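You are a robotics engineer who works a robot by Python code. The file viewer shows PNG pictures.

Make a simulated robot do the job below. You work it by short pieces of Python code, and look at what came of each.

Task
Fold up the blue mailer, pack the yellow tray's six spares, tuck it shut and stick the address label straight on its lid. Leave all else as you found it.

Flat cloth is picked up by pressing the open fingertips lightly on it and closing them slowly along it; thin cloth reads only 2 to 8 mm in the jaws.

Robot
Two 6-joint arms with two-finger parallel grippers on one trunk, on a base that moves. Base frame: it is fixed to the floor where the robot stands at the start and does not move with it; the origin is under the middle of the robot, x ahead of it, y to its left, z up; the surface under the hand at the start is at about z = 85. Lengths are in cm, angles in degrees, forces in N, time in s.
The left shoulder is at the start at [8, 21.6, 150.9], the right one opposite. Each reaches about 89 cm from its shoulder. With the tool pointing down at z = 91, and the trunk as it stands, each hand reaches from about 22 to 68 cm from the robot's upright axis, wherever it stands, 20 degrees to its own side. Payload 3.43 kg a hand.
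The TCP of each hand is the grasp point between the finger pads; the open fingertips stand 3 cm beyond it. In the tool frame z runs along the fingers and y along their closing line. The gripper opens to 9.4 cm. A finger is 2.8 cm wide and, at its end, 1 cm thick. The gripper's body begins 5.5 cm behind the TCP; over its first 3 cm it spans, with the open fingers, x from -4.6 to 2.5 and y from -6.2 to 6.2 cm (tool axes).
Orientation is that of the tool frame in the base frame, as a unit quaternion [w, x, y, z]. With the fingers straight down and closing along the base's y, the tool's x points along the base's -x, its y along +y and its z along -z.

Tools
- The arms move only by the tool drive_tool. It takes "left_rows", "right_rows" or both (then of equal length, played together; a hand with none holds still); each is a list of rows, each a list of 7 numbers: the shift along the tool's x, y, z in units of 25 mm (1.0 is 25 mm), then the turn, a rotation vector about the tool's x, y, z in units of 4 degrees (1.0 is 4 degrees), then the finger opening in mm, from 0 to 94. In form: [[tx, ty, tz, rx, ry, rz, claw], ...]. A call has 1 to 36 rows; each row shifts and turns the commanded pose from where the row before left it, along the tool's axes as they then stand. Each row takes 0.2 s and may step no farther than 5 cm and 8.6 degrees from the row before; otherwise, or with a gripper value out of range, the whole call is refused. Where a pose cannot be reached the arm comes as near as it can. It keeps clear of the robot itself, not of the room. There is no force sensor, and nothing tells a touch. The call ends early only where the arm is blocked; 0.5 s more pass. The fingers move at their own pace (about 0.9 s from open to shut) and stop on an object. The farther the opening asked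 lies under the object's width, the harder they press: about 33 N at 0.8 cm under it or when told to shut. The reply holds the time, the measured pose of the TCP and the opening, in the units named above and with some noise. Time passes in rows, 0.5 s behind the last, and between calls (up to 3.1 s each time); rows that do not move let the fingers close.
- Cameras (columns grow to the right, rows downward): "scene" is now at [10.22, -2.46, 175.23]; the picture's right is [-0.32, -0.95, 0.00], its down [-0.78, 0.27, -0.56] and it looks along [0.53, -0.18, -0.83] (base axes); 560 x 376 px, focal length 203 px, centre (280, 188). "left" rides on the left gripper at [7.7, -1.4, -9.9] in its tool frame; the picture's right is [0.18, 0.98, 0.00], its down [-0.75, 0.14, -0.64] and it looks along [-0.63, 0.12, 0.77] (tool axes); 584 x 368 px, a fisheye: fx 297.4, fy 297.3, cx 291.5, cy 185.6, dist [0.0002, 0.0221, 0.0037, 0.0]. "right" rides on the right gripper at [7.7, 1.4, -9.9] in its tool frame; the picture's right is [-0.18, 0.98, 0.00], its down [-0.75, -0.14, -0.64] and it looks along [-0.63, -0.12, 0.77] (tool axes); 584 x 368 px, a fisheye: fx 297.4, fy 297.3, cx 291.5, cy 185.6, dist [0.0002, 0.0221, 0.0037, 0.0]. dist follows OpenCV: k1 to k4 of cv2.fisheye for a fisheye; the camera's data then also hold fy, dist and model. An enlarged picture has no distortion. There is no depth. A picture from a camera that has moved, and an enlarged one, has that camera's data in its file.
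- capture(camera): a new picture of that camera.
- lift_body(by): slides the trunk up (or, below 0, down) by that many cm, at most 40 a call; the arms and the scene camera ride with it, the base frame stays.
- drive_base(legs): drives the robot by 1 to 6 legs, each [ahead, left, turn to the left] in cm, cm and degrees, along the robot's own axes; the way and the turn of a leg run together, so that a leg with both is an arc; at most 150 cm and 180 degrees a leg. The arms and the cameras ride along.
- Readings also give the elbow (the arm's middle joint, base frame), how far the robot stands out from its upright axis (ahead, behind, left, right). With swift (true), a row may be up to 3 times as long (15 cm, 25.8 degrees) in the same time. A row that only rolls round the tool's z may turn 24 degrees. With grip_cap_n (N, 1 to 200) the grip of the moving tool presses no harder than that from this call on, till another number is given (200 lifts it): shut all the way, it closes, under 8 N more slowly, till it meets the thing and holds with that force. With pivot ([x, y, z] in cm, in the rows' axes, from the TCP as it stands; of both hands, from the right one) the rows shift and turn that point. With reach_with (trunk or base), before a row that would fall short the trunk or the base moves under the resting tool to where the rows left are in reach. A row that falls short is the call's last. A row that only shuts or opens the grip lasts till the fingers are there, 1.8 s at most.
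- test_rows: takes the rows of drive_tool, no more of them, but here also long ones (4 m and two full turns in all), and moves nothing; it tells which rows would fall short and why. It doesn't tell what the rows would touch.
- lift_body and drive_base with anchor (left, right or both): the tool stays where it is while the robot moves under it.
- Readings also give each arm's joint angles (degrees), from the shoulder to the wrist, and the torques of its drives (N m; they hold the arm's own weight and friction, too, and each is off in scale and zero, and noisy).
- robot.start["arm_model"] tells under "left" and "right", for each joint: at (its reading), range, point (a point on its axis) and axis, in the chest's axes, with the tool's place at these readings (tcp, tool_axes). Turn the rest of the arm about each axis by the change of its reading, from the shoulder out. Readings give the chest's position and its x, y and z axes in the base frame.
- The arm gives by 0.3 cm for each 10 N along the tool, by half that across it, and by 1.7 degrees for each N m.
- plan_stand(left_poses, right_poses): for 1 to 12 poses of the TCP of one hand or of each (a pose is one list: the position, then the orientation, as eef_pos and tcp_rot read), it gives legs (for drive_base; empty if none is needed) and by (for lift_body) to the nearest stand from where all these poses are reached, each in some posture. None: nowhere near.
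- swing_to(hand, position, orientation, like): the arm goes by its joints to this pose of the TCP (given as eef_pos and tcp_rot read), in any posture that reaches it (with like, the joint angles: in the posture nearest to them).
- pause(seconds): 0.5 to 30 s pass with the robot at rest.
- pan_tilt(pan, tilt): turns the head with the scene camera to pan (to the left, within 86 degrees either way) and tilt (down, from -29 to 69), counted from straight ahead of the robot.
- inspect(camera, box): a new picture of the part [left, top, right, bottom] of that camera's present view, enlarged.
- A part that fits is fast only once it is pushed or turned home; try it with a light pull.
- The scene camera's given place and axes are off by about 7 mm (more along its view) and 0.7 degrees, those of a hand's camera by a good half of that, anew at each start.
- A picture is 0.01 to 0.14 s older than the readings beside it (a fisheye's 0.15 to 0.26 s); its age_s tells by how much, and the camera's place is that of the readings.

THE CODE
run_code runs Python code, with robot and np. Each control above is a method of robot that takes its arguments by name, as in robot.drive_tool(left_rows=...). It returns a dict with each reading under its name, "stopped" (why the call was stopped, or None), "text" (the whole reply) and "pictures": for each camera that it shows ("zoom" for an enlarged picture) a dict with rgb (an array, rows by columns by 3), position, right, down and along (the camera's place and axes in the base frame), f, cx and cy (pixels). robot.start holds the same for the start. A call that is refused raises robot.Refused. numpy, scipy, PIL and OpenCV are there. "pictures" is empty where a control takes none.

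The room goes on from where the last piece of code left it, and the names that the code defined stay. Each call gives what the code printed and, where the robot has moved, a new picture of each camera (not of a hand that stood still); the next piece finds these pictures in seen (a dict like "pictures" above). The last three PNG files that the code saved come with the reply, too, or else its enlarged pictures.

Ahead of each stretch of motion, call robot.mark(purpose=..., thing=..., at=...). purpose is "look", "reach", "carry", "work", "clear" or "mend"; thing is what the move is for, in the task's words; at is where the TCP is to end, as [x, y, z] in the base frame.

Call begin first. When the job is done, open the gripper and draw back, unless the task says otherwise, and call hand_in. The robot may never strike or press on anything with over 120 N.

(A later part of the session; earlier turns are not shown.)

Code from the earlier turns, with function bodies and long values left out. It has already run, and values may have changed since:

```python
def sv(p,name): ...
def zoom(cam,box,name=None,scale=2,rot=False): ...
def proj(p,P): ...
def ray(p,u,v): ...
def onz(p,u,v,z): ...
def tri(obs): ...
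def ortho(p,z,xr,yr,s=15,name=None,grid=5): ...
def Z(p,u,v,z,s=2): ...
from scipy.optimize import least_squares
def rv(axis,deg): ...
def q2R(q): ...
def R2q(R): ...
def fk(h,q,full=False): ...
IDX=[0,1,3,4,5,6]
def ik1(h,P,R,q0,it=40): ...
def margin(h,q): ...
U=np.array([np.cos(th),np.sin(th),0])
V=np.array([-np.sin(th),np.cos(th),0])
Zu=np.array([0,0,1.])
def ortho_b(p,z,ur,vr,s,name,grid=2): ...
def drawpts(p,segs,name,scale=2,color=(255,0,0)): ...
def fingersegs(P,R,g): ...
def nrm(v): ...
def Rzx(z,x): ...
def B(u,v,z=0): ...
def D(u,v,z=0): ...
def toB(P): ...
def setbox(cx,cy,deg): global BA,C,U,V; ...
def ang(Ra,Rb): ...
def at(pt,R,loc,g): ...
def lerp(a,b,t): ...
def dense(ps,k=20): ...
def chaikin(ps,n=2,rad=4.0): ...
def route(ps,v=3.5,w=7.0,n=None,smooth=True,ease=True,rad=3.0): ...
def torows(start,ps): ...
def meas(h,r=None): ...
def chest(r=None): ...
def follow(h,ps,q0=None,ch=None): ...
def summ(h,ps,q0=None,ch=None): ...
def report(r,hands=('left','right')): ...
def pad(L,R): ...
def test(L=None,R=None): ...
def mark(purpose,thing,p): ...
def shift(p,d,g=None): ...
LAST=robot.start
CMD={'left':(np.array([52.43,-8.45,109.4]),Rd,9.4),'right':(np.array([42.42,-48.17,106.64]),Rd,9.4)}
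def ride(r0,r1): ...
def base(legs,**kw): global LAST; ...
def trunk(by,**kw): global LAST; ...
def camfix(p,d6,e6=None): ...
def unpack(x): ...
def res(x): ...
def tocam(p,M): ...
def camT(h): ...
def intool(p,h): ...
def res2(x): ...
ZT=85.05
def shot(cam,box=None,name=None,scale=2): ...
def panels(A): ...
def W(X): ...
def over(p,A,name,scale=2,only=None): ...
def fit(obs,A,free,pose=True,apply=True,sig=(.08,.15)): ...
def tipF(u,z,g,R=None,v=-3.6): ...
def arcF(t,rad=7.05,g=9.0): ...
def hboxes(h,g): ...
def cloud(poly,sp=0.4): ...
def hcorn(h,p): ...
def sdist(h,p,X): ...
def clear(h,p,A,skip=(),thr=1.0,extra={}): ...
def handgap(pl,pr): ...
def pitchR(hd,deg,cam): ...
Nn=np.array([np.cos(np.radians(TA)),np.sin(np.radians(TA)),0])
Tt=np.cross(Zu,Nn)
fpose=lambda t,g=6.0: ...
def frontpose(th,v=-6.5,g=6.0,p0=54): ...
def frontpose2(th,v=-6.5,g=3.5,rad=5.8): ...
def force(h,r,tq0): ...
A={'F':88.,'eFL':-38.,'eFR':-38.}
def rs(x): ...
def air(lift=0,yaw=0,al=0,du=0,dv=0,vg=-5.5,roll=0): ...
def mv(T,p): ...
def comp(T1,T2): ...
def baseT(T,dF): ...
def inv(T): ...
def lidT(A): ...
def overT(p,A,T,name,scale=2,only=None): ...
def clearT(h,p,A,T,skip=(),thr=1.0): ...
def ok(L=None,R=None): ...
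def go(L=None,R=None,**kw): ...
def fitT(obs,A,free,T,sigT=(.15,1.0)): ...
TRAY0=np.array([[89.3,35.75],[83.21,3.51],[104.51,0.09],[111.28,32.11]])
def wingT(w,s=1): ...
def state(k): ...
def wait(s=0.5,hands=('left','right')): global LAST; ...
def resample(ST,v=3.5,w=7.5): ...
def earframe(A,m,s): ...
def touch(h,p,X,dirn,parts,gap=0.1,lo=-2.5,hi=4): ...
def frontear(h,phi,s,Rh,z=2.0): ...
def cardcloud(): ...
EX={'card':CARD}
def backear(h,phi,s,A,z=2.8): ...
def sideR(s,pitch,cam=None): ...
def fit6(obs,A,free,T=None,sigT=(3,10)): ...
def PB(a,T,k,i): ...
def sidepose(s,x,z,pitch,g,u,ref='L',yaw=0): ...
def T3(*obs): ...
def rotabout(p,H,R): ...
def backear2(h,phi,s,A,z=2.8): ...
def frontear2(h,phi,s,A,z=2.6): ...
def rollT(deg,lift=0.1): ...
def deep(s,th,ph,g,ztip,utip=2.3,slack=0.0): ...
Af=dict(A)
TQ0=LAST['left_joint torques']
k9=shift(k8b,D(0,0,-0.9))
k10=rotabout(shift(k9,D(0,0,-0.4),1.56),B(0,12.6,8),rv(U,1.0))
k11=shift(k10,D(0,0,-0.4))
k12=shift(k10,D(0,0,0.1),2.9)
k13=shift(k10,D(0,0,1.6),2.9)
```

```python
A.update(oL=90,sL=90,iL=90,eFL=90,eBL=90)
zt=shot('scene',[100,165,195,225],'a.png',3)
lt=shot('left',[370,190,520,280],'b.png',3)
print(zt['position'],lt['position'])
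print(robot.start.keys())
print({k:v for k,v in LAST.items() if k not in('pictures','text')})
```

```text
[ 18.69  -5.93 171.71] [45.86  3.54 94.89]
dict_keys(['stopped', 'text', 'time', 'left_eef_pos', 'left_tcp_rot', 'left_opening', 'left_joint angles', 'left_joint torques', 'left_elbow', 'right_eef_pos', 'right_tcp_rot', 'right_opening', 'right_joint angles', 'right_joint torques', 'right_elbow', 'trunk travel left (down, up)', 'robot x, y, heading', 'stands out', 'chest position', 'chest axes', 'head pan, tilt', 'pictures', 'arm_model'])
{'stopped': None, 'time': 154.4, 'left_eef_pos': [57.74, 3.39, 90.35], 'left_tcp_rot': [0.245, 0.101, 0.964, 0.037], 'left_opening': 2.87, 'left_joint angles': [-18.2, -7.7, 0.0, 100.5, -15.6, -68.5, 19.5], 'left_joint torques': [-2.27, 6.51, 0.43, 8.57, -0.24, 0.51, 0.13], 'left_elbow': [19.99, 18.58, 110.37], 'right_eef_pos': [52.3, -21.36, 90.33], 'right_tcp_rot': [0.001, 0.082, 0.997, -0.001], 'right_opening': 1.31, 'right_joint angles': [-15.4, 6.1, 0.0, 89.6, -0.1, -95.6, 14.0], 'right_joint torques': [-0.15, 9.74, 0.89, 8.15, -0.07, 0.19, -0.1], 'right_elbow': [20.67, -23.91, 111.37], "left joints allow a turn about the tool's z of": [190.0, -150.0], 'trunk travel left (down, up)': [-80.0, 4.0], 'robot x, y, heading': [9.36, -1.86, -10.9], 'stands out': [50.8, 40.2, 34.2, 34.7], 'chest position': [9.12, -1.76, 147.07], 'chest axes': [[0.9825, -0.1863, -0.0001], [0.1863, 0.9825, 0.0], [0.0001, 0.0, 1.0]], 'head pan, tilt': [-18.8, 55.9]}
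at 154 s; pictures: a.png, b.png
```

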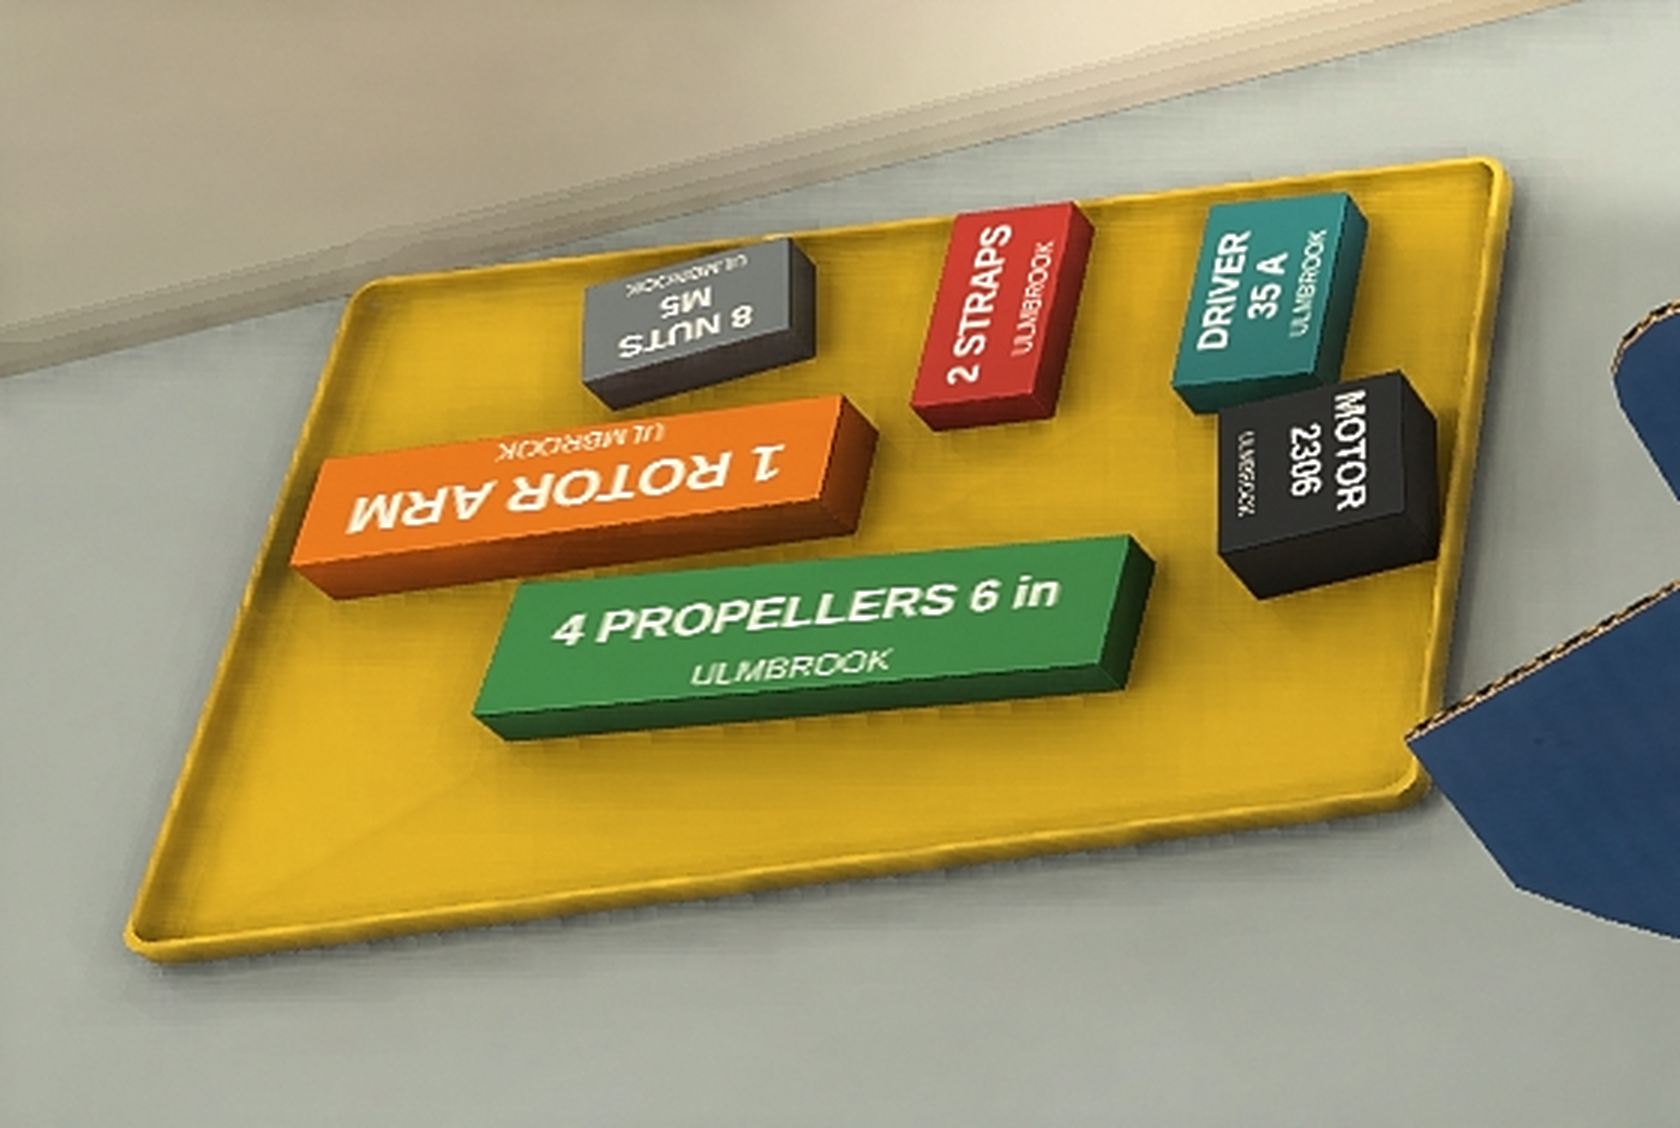

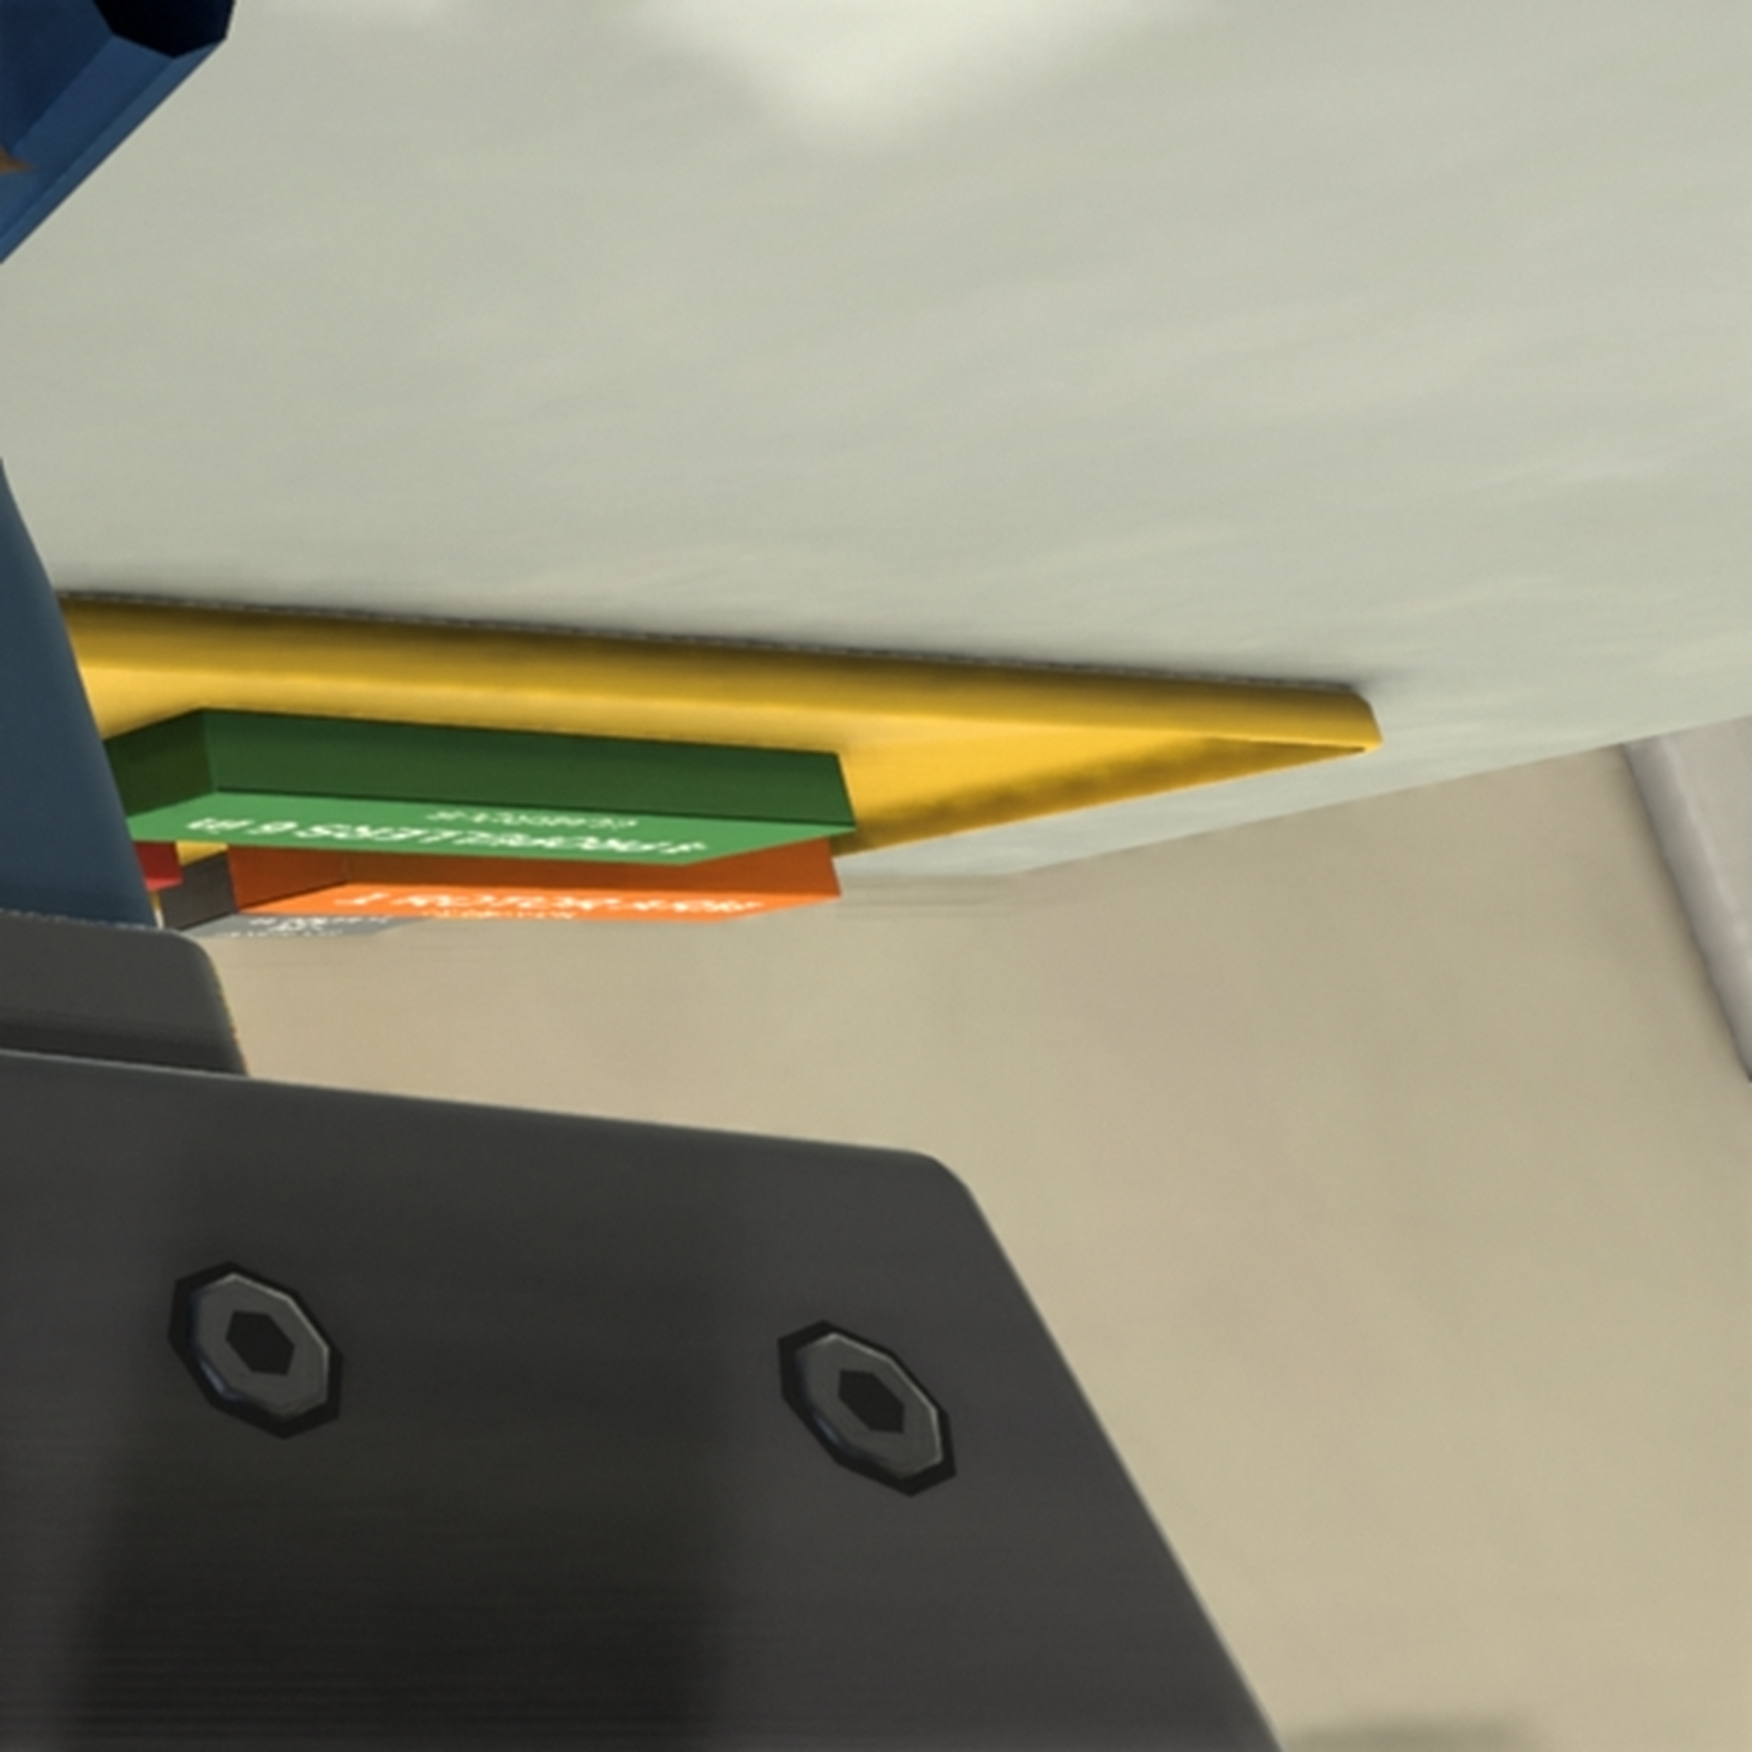

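```python
def cub(p):
    """p=(x,y,yawdeg,lx,ly,h,z0): corners nl,nr,fr,fl top then bottom"""
    x,y,t,a,b,h,z0=p; e1=rv(Zu,t)@np.array([1.,0,0]); e2=np.cross(Zu,e1); c=np.array([x,y,z0])
    q=[c-a/2*e1+b/2*e2,c-a/2*e1-b/2*e2,c+a/2*e1-b/2*e2,c+a/2*e1+b/2*e2]
    return np.array([k+h*Zu for k in q]+q)
OBS={'green':[(0,473,713),(1,1102,658),(2,1129,535),(3,519,583),(4,505,741),(5,1126,689),(6,1155,563)],
'orange':[(0,290,567),(1,820,500),(2,844,395),(3,323,461),(4,333,601),(5,856,535),(6,879,429)],
'grey':[(0,583,382),(1,792,331),(2,791,238),(3,584,289),(4,613,410),(5,816,357),(6,816,264)],
'red':[(0,911,406),(1,1034,393),(2,1074,201),(3,959,214),(4,932,431),(5,1055,417),(6,1094,225)],
'teal':[(0,1171,384),(1,1310,370),(2,1347,192),(3,1211,207),(4,1194,413),(6,1368,219)],
'black':[(0,1218,551),(1,1405,511),(2,1399,370),(3,1217,409),(4,1261,601),(5,1440,557),(6,1437,418)],
'tray':[(0,119,951),(1,1418,796),(2,1507,154),(3,358,282)]}
OBL={'green':[(5,203,709),(1,215,791),(4,838,754),(0,856,830),(3,685,865)],'orange':[(0,842,895),(1,350,884),(2,238,911),(3,700,922)],'tray':[(0,1400,745)]}
names=list(OBS)
x0=[]
for k in names:
    P=np.array([Z(zt,u,v,ZT+2.5,3) for i,u,v in OBS[k][:4]]); c=P.mean(0); e=P[3]-P[0]
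    x0+=[c[0],c[1],np.degrees(np.arctan2(e[1],e[0])),np.linalg.norm(e),np.linalg.norm(P[1]-P[0]),2.5]
def rs(x):
    e1,e2=x[-12:-6],x[-6:]; z0=x[-13]; o=[]
    for j,k in enumerate(names):
        Cn=cub(list(x[6*j:6*j+6])+[ZT if k=='tray' else ZT+z0]); w=2 if k!='tray' else 6
        for pic,e,O in ((zt,e1,OBS),(lt,e2,OBL)):
            if k in O: o+=list(((proj(camfix(pic,e),Cn[[a[0] for a in O[k]]])*3-np.array([a[1:] for a in O[k]]))/w).ravel())
    return np.array(o+list(e1/0.5)+list(e2[:3]/0.1)+list(e2[3:]/0.2)+[(z0-0.3)/0.1,(x[41]-1.3)/0.3])
s=least_squares(rs,np.r_[x0,0.3,np.zeros(12)],loss='soft_l1')
PT={k:list(s.x[6*j:6*j+6])+[ZT if k=='tray' else ZT+s.x[-13]] for j,k in enumerate(names)}
for k in names: print(k,np.round(PT[k],2),'n,t',round(PT[k][0]*Nn[0]+PT[k][1]*Nn[1],1),round(PT[k][0]*Tt[0]+PT[k][1]*Tt[1],1))
print(s.x[-13:].round(2),np.abs(s.fun).max())
print(np.mean(TRAY0,0),TRAY0)
```

```text
green [ 93.63  24.79 -24.     4.02  16.29   1.5   85.39] n,t 87.3 41.9
orange [101.38  29.45 -20.74   3.59  13.81   1.85  85.39] n,t 94.1 47.9
grey [106.38  25.83  -9.99   3.51   5.53   1.36  85.39] n,t 99.7 45.3
red [102.45  18.19 -21.54   6.93   3.33   1.21  85.39] n,t 97.2 37.1
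teal [ 99.    11.35 -23.01   6.46   3.88   1.44  85.39] n,t 95.1 29.7
black [ 91.3   11.38 -13.35   4.89   4.88   2.55  85.39] n,t 87.5 28.3
tray [ 96.8   23.11 -21.69  21.79  32.62   1.07  85.05] n,t 90.8 40.8
[ 0.34 -0.08  0.06 -0.11 -0.08  0.08  0.21 -0.01 -0.02  0.01  0.27  0.04 -0.  ] 5.641299017616632
[97.07 17.87] [[ 89.3   35.75]
 [ 83.21   3.51]
 [104.51   0.09]
 [111.28  32.11]]
at 154 s; pictures: none, as the robot has not moved
```

```python
def NT(n,t,z=0): return n*Nn+t*Tt+(ZT+z)*Zu
def toNT(P): P=np.asarray(P); return np.stack([P@Nn,P@Tt,P[...,2]-ZT],-1)
T0=np.array(TRAY0); e=(T0[2]+T0[3]-T0[0]-T0[1]); f=(T0[0]+T0[3]-T0[1]-T0[2])
yaw0=(np.degrees(np.arctan2(e[1],e[0]))+np.degrees(np.arctan2(f[1],f[0]))-90)/2
TR0=[*T0.mean(0),yaw0]; print(TR0, np.linalg.norm(e)/2,np.linalg.norm(f)/2)
def rimpose(tr,off,tau,camside,zlow=0.15,g=0.9):
    e1=rv(Zu,tr[2])@np.array([1.,0,0]); e2=np.cross(Zu,e1)
    t=np.radians(tau); R=Rzx(e1*np.sin(t)-Zu*np.cos(t),e2*camside)
    pt=np.array([tr[0],tr[1],ZT])-e1*10.55+e2*off
    return at(pt+Zu*(zlow+(1+0.45)*np.sin(t)),R,(0,0,3),g)
cp,cr=chest()
for dz in (0,-6,-10,-15):
  for tau in (10,15,20,25,30):
    o=[]
    for tr in (PT['tray'],TR0,[*NT(56,40)[:2],-10.8]):
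        for off in (-9,):
            p=rimpose(tr,off,tau,1)
            x=follow('left',[p]*3,np.array([-40,0,0,50,0,-60,-80.]),(cp+Zu*dz,cr))[-1]
            o.append('e%.2f m%.0f J4 %.0f J6 %.0f J7 %.0f'%(x['e'],x['m'],x['q'][3],x['q'][5],x['q'][6]))
    print(dz,tau,o)
print([(j['range']) for j in robot.start['arm_model']['left']['joints']] if 'joints' in robot.start['arm_model']['left'] else robot.start['arm_model']['left'])
```

```text
[np.float64(97.07499999999999), np.float64(17.865000000000002), np.float64(-10.290748927612121)] 21.926023351260042 32.76708409364495
0 10 ['e2.13 m28 J4 30 J6 -63 J7 -115', 'e3.47 m25 J4 27 J6 -62 J7 -95', 'e0.00 m32 J4 107 J6 -83 J7 -112']
0 15 ['e0.56 m0 J4 2 J6 -38 J7 -121', 'e2.01 m25 J4 27 J6 -56 J7 -95', 'e0.00 m38 J4 109 J6 -77 J7 -114']
0 20 ['e0.00 m25 J4 27 J6 -51 J7 -121', 'e0.41 m0 J4 2 J6 -35 J7 -96', 'e0.00 m37 J4 110 J6 -71 J7 -117']
0 25 ['e0.00 m35 J4 37 J6 -51 J7 -123', 'e0.00 m27 J4 29 J6 -45 J7 -96', 'e0.00 m36 J4 111 J6 -65 J7 -120']
0 30 ['e0.00 m40 J4 42 J6 -49 J7 -126', 'e0.00 m36 J4 38 J6 -43 J7 -97', 'e0.00 m37 J4 110 J6 -59 J7 -125']
-6 10 ['e0.00 m31 J4 33 J6 -70 J7 -115', 'e0.23 m14 J4 16 J6 -60 J7 -95', 'e0.00 m21 J4 118 J6 -94 J7 -111']
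-6 15 ['e0.00 m42 J4 44 J6 -70 J7 -116', 'e0.00 m34 J4 36 J6 -65 J7 -95', 'e0.00 m27 J4 120 J6 -88 J7 -113']
-6 20 ['e0.00 m47 J4 51 J6 -68 J7 -118', 'e0.00 m44 J4 46 J6 -64 J7 -95', 'e0.00 m26 J4 121 J6 -82 J7 -115']
-6 25 ['e0.00 m50 J4 56 J6 -65 J7 -119', 'e0.00 m50 J4 52 J6 -61 J7 -95', 'e0.00 m25 J4 122 J6 -76 J7 -118']
-6 30 ['e0.00 m51 J4 60 J6 -62 J7 -121', 'e0.00 m55 J4 57 J6 -57 J7 -96', 'e0.00 m25 J4 122 J6 -69 J7 -122']
-10 10 ['e0.00 m35 J4 46 J6 -80 J7 -114', 'e0.01 m35 J4 37 J6 -75 J7 -94', 'e0.00 m14 J4 124 J6 -101 J7 -110']
-10 15 ['e0.00 m37 J4 54 J6 -78 J7 -115', 'e0.00 m41 J4 48 J6 -74 J7 -95', 'e0.00 m20 J4 126 J6 -95 J7 -112']
-10 20 ['e0.00 m39 J4 60 J6 -76 J7 -116', 'e0.00 m43 J4 56 J6 -72 J7 -95', 'e0.00 m19 J4 128 J6 -89 J7 -114']
-10 25 ['e0.00 m42 J4 65 J6 -73 J7 -118', 'e0.00 m46 J4 61 J6 -69 J7 -95', 'e0.00 m18 J4 129 J6 -83 J7 -116']
-10 30 ['e0.00 m46 J4 68 J6 -69 J7 -119', 'e0.00 m50 J4 66 J6 -65 J7 -95', 'e0.00 m18 J4 129 J6 -76 J7 -120']
-15 10 ['e0.00 m26 J4 56 J6 -89 J7 -114', 'e0.00 m30 J4 50 J6 -85 J7 -94', 'e0.00 m4 J4 131 J6 -111 J7 -110']
-15 15 ['e0.00 m28 J4 63 J6 -87 J7 -114', 'e0.00 m31 J4 58 J6 -84 J7 -94', 'e0.00 m10 J4 134 J6 -105 J7 -111']
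-15 20 ['e0.00 m30 J4 68 J6 -85 J7 -115', 'e0.00 m34 J4 65 J6 -81 J7 -95', 'e0.00 m12 J4 135 J6 -99 J7 -112']
-15 25 ['e0.00 m33 J4 73 J6 -82 J7 -116', 'e0.00 m37 J4 70 J6 -78 J7 -95', 'e0.01 m11 J4 136 J6 -93 J7 -115']
-15 30 ['e0.00 m37 J4 76 J6 -78 J7 -117', 'e0.00 m41 J4 74 J6 -74 J7 -95', 'e0.00 m10 J4 137 J6 -86 J7 -117']
{'at': [-34.0, 32.54, 0.0, 77.95, 0.0, -110.49, 33.99], 'range': [[-107.0, 107.0], [-66.0, 124.0], [0.0, 0.0], [2.0, 147.0], [-164.0, 164.0], [-115.0, 115.0], [-172.0, 172.0]], 'point': [[7.96, 21.58, 10.21], [7.97, 21.58, 0.02], [12.82, 18.31, -9.14], [26.72, 8.93, -28.54], [35.69, 2.88, -28.44], [52.46, -8.43, -20.88], [52.46, -8.43, -27.88]], 'axis': [[-0.0002, 0.0001, 1.0], [-0.5592, -0.829, 0.0], [0.0, 0.0, 0.0], [-0.5592, -0.829, 0.0], [-0.7765, 0.5237, -0.3504], [-0.5592, -0.8291, -0.0001], [-0.0003, 0.0001, 1.0]], 'slides': [False, False, False, False, False, False, False], 'tcp': [52.46, -8.43, -41.38], 'tool_axes': [[-1.0, 0.0001, -0.0003], [0.0001, 1.0, -0.0001], [0.0003, -0.0001, -1.0]]}
at 154 s; pictures: none, as the robot has not moved
```

```python
OFF=-3; TAU=11
TRn=PT['tray'][:3]
G=rimpose(TRn,OFF,TAU,1,g=2.6)
pre=shift(G,Zu*12.0)
e0=CMD['left']
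e1=shift(e0,D(-2.0,-0.3,4.2)); e2=(B(-2.5,13.2,13.2),deep(1,24,0,3,2)[1],2.9)
mid=lerp(e2,pre,0.4); mid=(NT(58,28,15.5),mid[1],2.6)
pL=route([e0,e1,e2,mid,pre],v=4,w=8)
summ('left',pL)
for i,a in enumerate(pL): print(i,toNT(a[0]).round(1),clear('left',a,A,thr=1.5))
for tr in (TRn,TR0,[*NT(56,40)[:2],-10.8]):
    x=follow('left',[rimpose(tr,OFF,TAU,1)]*3,np.array([-40,0,0,50,0,-60,-80.]),(cp-Zu*10,cr))[-1]; print(x['e'],x['m'],x['q'].round(),x['elbow'].round())
r_=shot('right',[200,0,340,120],'a.png',1)
```

```text
left 16 rows err 0.01 margin 20@8 dq 15 elbowz 111 wristz 110 minJ6 71 q@ [ 14.   8. 103.   8. -95. -64.] qend [  18.   49.   38.    5.  -77. -120.]
0 [55.3 14.1  6.8] ['eFL/f- 0.80', 'eBL/f- 0.78', 'oL/f- 1.01', 'sL/f-u 0.93', 'iL/f- 0.49']
1 [54.  14.1  9.9] ['eFL/f- 0.85', 'oL/f- 1.15', 'sL/f- 0.64', 'iL/f- 0.62']
2 [53.9 15.8 12.9] []
3 [54.7 18.5 13.8] []
4 [55.6 21.2 14.3] []
5 [56.7 23.8 14.8] []
6 [58.  26.2 15.1] []
7 [59.7 28.3 15.4] []
8 [62.1 30.1 15.4] []
9 [64.7 31.8 15.5] []
10 [67.5 33.4 15.4] []
11 [70.3 34.9 15.4] []
12 [73.  36.5 15.4] []
13 [75.8 38.  15.4] []
14 [78.2 39.4 15.4] []
15 [79.3 40.  15.4] []
0.0049945811465297125 28.357637226337328 [  18.   51.    0.   30.    6.  -72. -120.] [ 51.  22. 117.]
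0.0004660191262181557 32.560755965827234 [  10.   49.    0.   35.    2.  -72. -100.] [ 51.  18. 116.]
0.005572117770813569 13.58140320789164 [  33.  -10.    0.  121.    6. -101. -121.] [ 18.  17. 101.]
at 154 s; pictures: a.png
```

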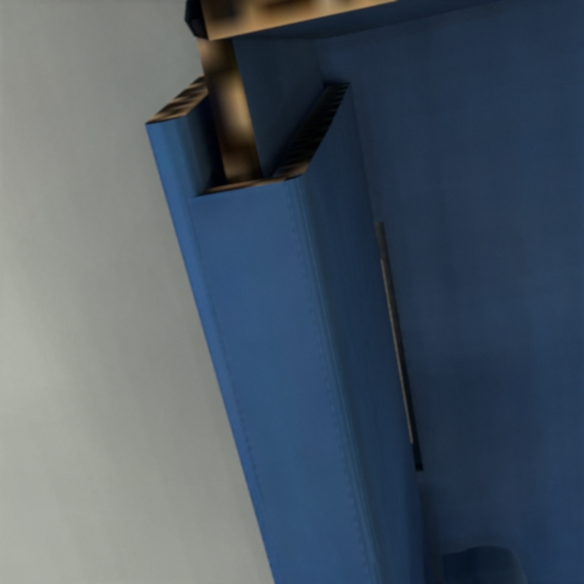

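```python
r0=CMD['right']; r0o=(r0[0],r0[1],3.0)
pR=[(r0[0],r0[1],1.0),(r0[0],r0[1],2.0),r0o]+[r0o]*(len(pL)-3)
mark('reach','yellow tray',pre[0])
go(pL,pR)
r_=shot('right',[200,0,340,120],'a.png',1)
l=shot('left',None,'b.png',2)
```

```text
left B [23.94 38.26 15.41] dev [ 0.15 -0.1   0.04] rot 0.3 open 2.67 tq [-2.42 21.39  8.1   0.04  0.14  0.11]
right B [ -0.74 -12.47   5.27] dev [-0.   -0.14 -0.03] rot 0.2 open 3.04 tq [ 0.03 10.14  7.97  0.01  0.07  0.01]
at 158 s; pictures: scene, right, left, a.png
```

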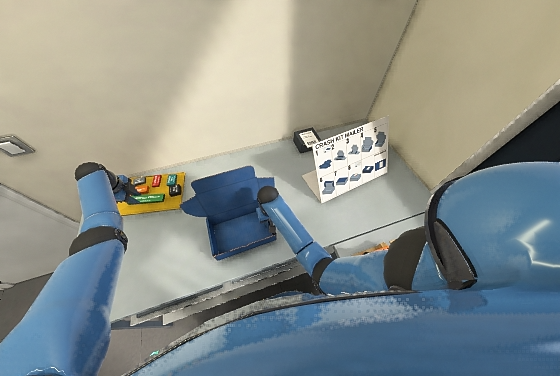

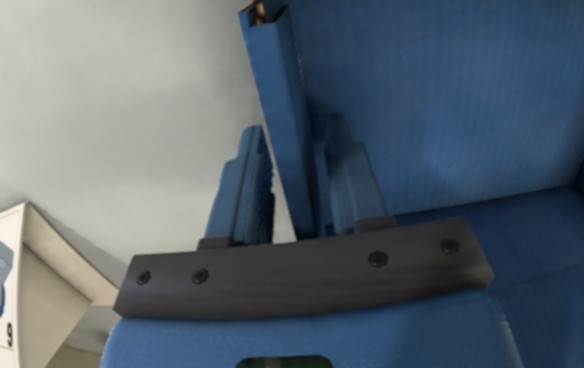

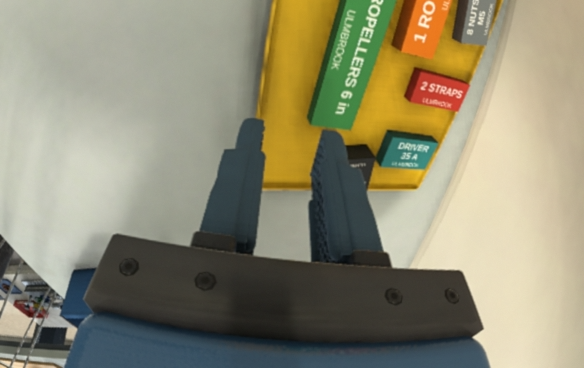

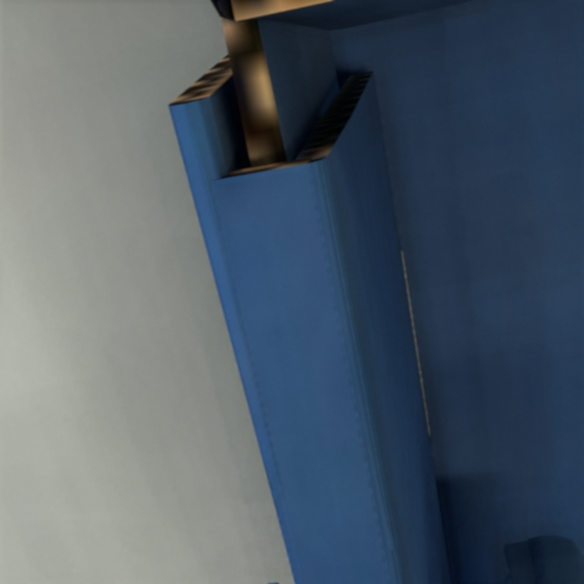

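```python
def cublines(p):
    c=cub(p); return [c[[0,1,2,3,0]],c[[4,5,6,7,4]]]+[c[[i,i+4]] for i in range(4)]
def overP(pic,name,scale=2,keys=None): return drawpts(pic,[x for k in (keys or PT) for x in cublines(PT[k])],name,scale,(255,0,255))
lt2=shot('left',[240,0,520,210],'b.png',2); overP(lt2,'b2.png',2)
RP=at(NT(50,-21,14.0),pitchR(Nn,58,-Nn-Zu*0.3),(0,0,3),3.0)
r1=shift(CMD['right'],Zu*7.3); r1=rotabout(r1,r1[0]+3*r1[1][:,2],rv(V,-10))
pR=route([CMD['right'],r1,RP],v=3.5,w=7)
summ('right',pR)
for a in pR: print(toNT(a[0]).round(1),clear('right',a,A,thr=1.2,extra=EX))
print(clear('right',shift(RP,-10*Zu),A,thr=6,extra=EX))
```

```text
right 7 rows err 0.00 margin 15@6 dq 10 elbowz 111 wristz 112 minJ6 77 q@ [ -2. -23. 132.  -1. -77.   2.] qend [ -2. -23. 132.  -1. -77.   2.]
[ 55.3 -11.    6.7] ['oR/f-u 1.04', 'sR/f-u 0.97']
[ 55.  -11.2   9.5] ['sR/f+ 1.12']
[ 53.9 -12.5  12.4] []
[ 52.3 -15.   14. ] []
[ 50.6 -17.6  15.2] []
[ 49.1 -19.9  16.1] []
[ 48.4 -21.   16.5] []
['oR/rail 5.86', 'table/f+ 3.26']
at 158 s; pictures: b.png, b2.png
```

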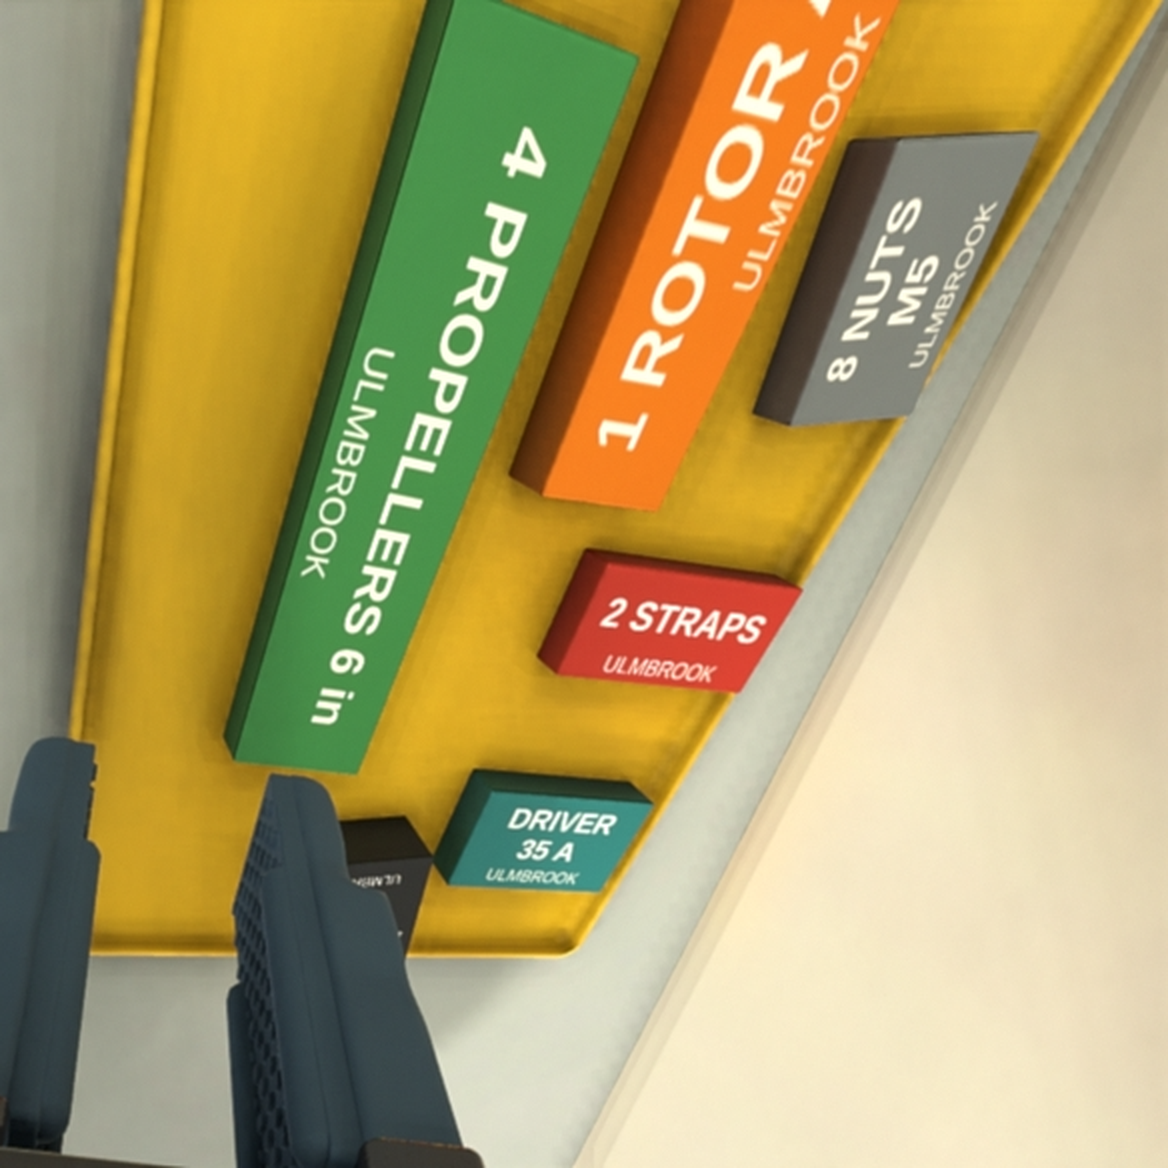

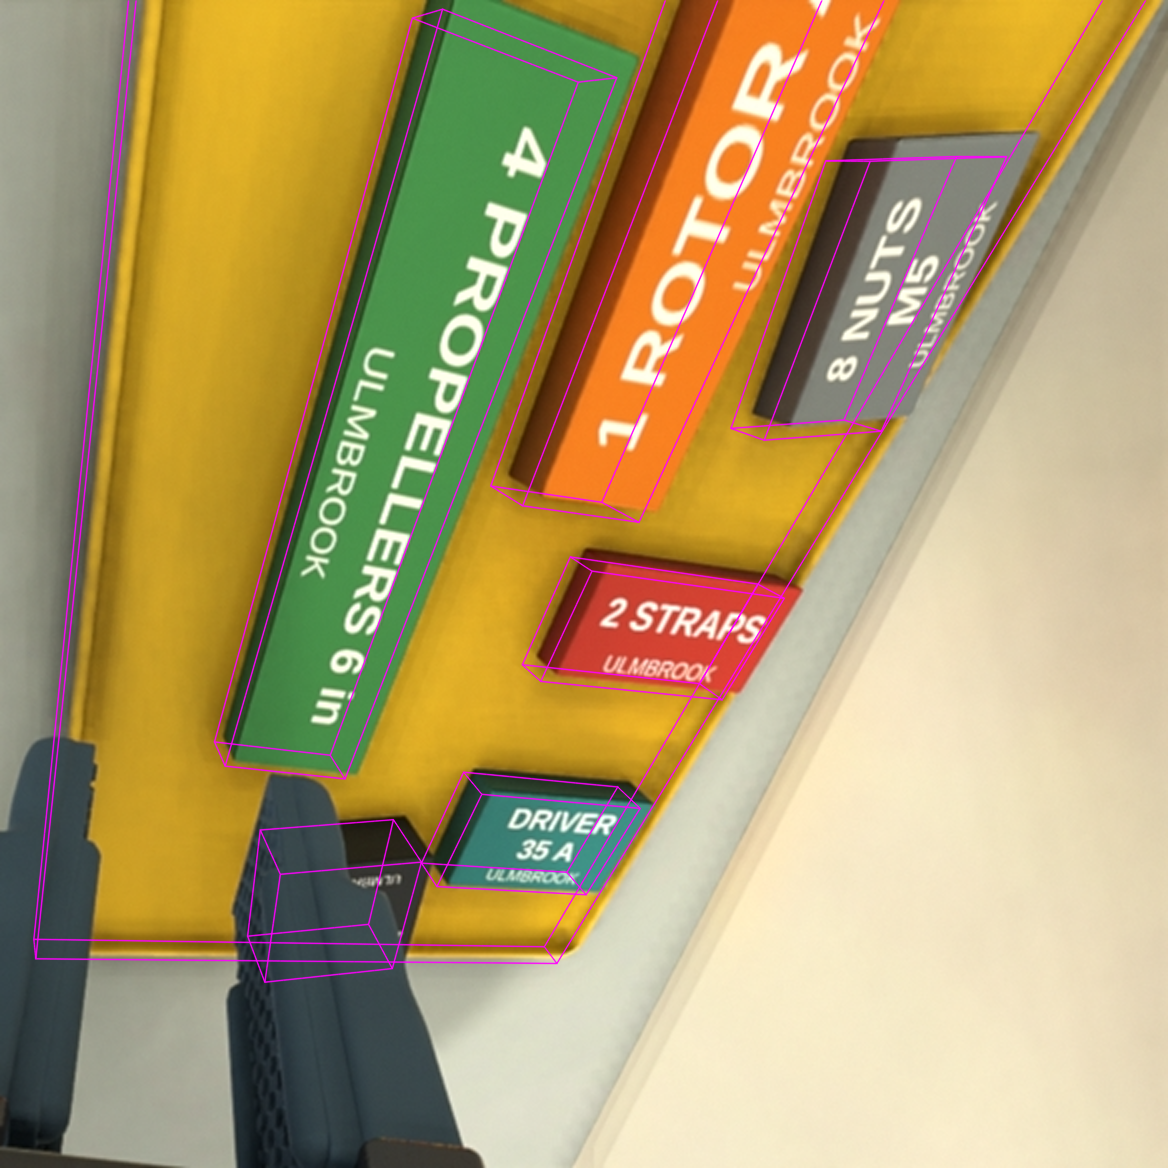

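```python
OB2={'green':[(5,224,738),(1,234,760),(2,357,773),(3,638,58)],'orange':[(5,510,474),(1,542,496),(2,658,511)],
'grey':[(4,850,142),(0,895,139),(3,1037,131),(5,753,413),(1,788,425),(2,911,414)],
'red':[(4,585,549),(0,607,561),(3,802,588),(5,538,655),(1,555,673),(2,739,693)],
'teal':[(4,473,769),(0,490,792),(3,652,803),(7,630,782),(1,447,886),(2,601,892),(5,433,865)],'black':[(7,405,817),(3,432,853)],'tray':[(2,575,957)]}
def rs(x):
    es=x[-18:].reshape(3,6); z0=x[-19]; o=[]
    for j,k in enumerate(names):
        Cn=cub(list(x[6*j:6*j+6])+[ZT if k=='tray' else ZT+z0]); w=2 if k!='tray' else 5
        for pic,e,O,sc in ((zt,es[0],OBS,3),(lt,es[1],OBL,3),(lt2,es[2],OB2,2)):
            if k in O: o+=list(((proj(camfix(pic,e),Cn[[a[0] for a in O[k]]])*sc-np.array([a[1:] for a in O[k]]))/w).ravel())
    return np.array(o+list(es[0]/0.6)+list(es[1:,:3].ravel()/0.12)+list(es[1:,3:].ravel()/0.2)+[(z0-0.3)/0.1,(x[41]-1.1)/0.3])
s=least_squares(rs,np.r_[s.x[:43],np.zeros(18)],loss='soft_l1')
PT={k:list(s.x[6*j:6*j+6])+[ZT if k=='tray' else ZT+s.x[-19]] for j,k in enumerate(names)}
for k in names: print(k,np.round(PT[k],2))
print(s.x[-19:].round(2),np.abs(s.fun).max())
ES=s.x[-18:].reshape(3,6); l2f=camfix(lt2,ES[2])
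tr=PT['tray']; e1=rv(Zu,tr[2])@np.array([1.,0,0]); e2=np.cross(Zu,e1); c=np.array([tr[0],tr[1],ZT])
for uv in ((149,0),(77,735),(139,0),(162,0)):
    P=Z(l2f,*uv,ZT+1.05,2)-c; print(P@e1,P@e2)
```

```text
green [ 93.96  24.98 -23.97   4.06  16.4    1.5   85.39]
orange [101.82  29.71 -20.6    3.59  13.92   1.86  85.39]
grey [106.9   26.11  -9.21   3.58   5.55   1.35  85.39]
red [102.89  18.38 -21.32   6.99   3.34   1.19  85.39]
teal [ 99.35  11.46 -22.23   6.51   3.92   1.48  85.39]
black [ 91.64  11.5  -13.14   4.93   4.91   2.5   85.39]
tray [ 97.29  23.35 -21.49  22.01  32.87   1.    85.05]
[ 0.34  0.45  0.27 -0.25  0.14 -0.22  0.22  0.01 -0.    0.01  0.2   0.07 -0.05  0.   -0.02  0.03  0.06 -0.08  0.02] 6.168091339004604
-11.0137620133706 7.363287616392983
-10.79845848633231 -7.72571920350709
-11.198176222305172 7.326889200132297
-10.773220964610188 7.410763964723994
at 158 s; pictures: none, as the robot has not moved
```

```python
def rimpose(tr,off,tau,camside,zlow=0.15,g=0.9):
    e1=rv(Zu,tr[2])@np.array([1.,0,0]); e2=np.cross(Zu,e1)
    t=np.radians(tau); R=Rzx(e1*np.sin(t)-Zu*np.cos(t),e2*camside)
    pt=np.array([tr[0],tr[1],ZT])-e1*10.8+e2*off
    return at(pt+Zu*(zlow+(1+0.45)*np.sin(t)),R,(0,0,3),g)
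TRn=PT['tray'][:3]
G=rimpose(TRn,OFF,TAU,1,zlow=0.2,g=2.6)
mark('clear','mailer',RP[0])
go(None,pR)
mark('reach','yellow tray',CMD['left'][0]-10*Zu)
trunk(-10)
print(toNT(CMD['left'][0]),toNT(G[0]),toNT(CMD['right'][0]))
l=shot('left',[200,40,400,200],'b.png',2); overP(l,'b2.png',2)
```

```text
right B [ -7.94 -22.2   16.51] dev [-0.12  0.04 -0.03] rot 0.2 open 3.04 tq [-0.42  1.29  8.6  -0.07  0.85  0.05]
None [9.37, -1.86, -10.9] [9.23, -1.74, 136.89]
left B [23.81 38.31  5.44] dev [-0.07 -0.08  0.26] rot 0.1 open 2.67 tq [-1.54 22.29  7.61  0.23  0.32  0.18]
right B [ -7.91 -22.14   6.55] dev [-0.17  0.07  0.2 ] rot 0.2 open 3.04 tq [ 0.09  1.25  8.05 -0.05  0.85  0.02]
[79.35 40.02  5.18] [79.46 40.32  3.42] [ 48.5  -20.97   6.35]
at 162 s; pictures: scene, right, left, b.png, b2.png
```

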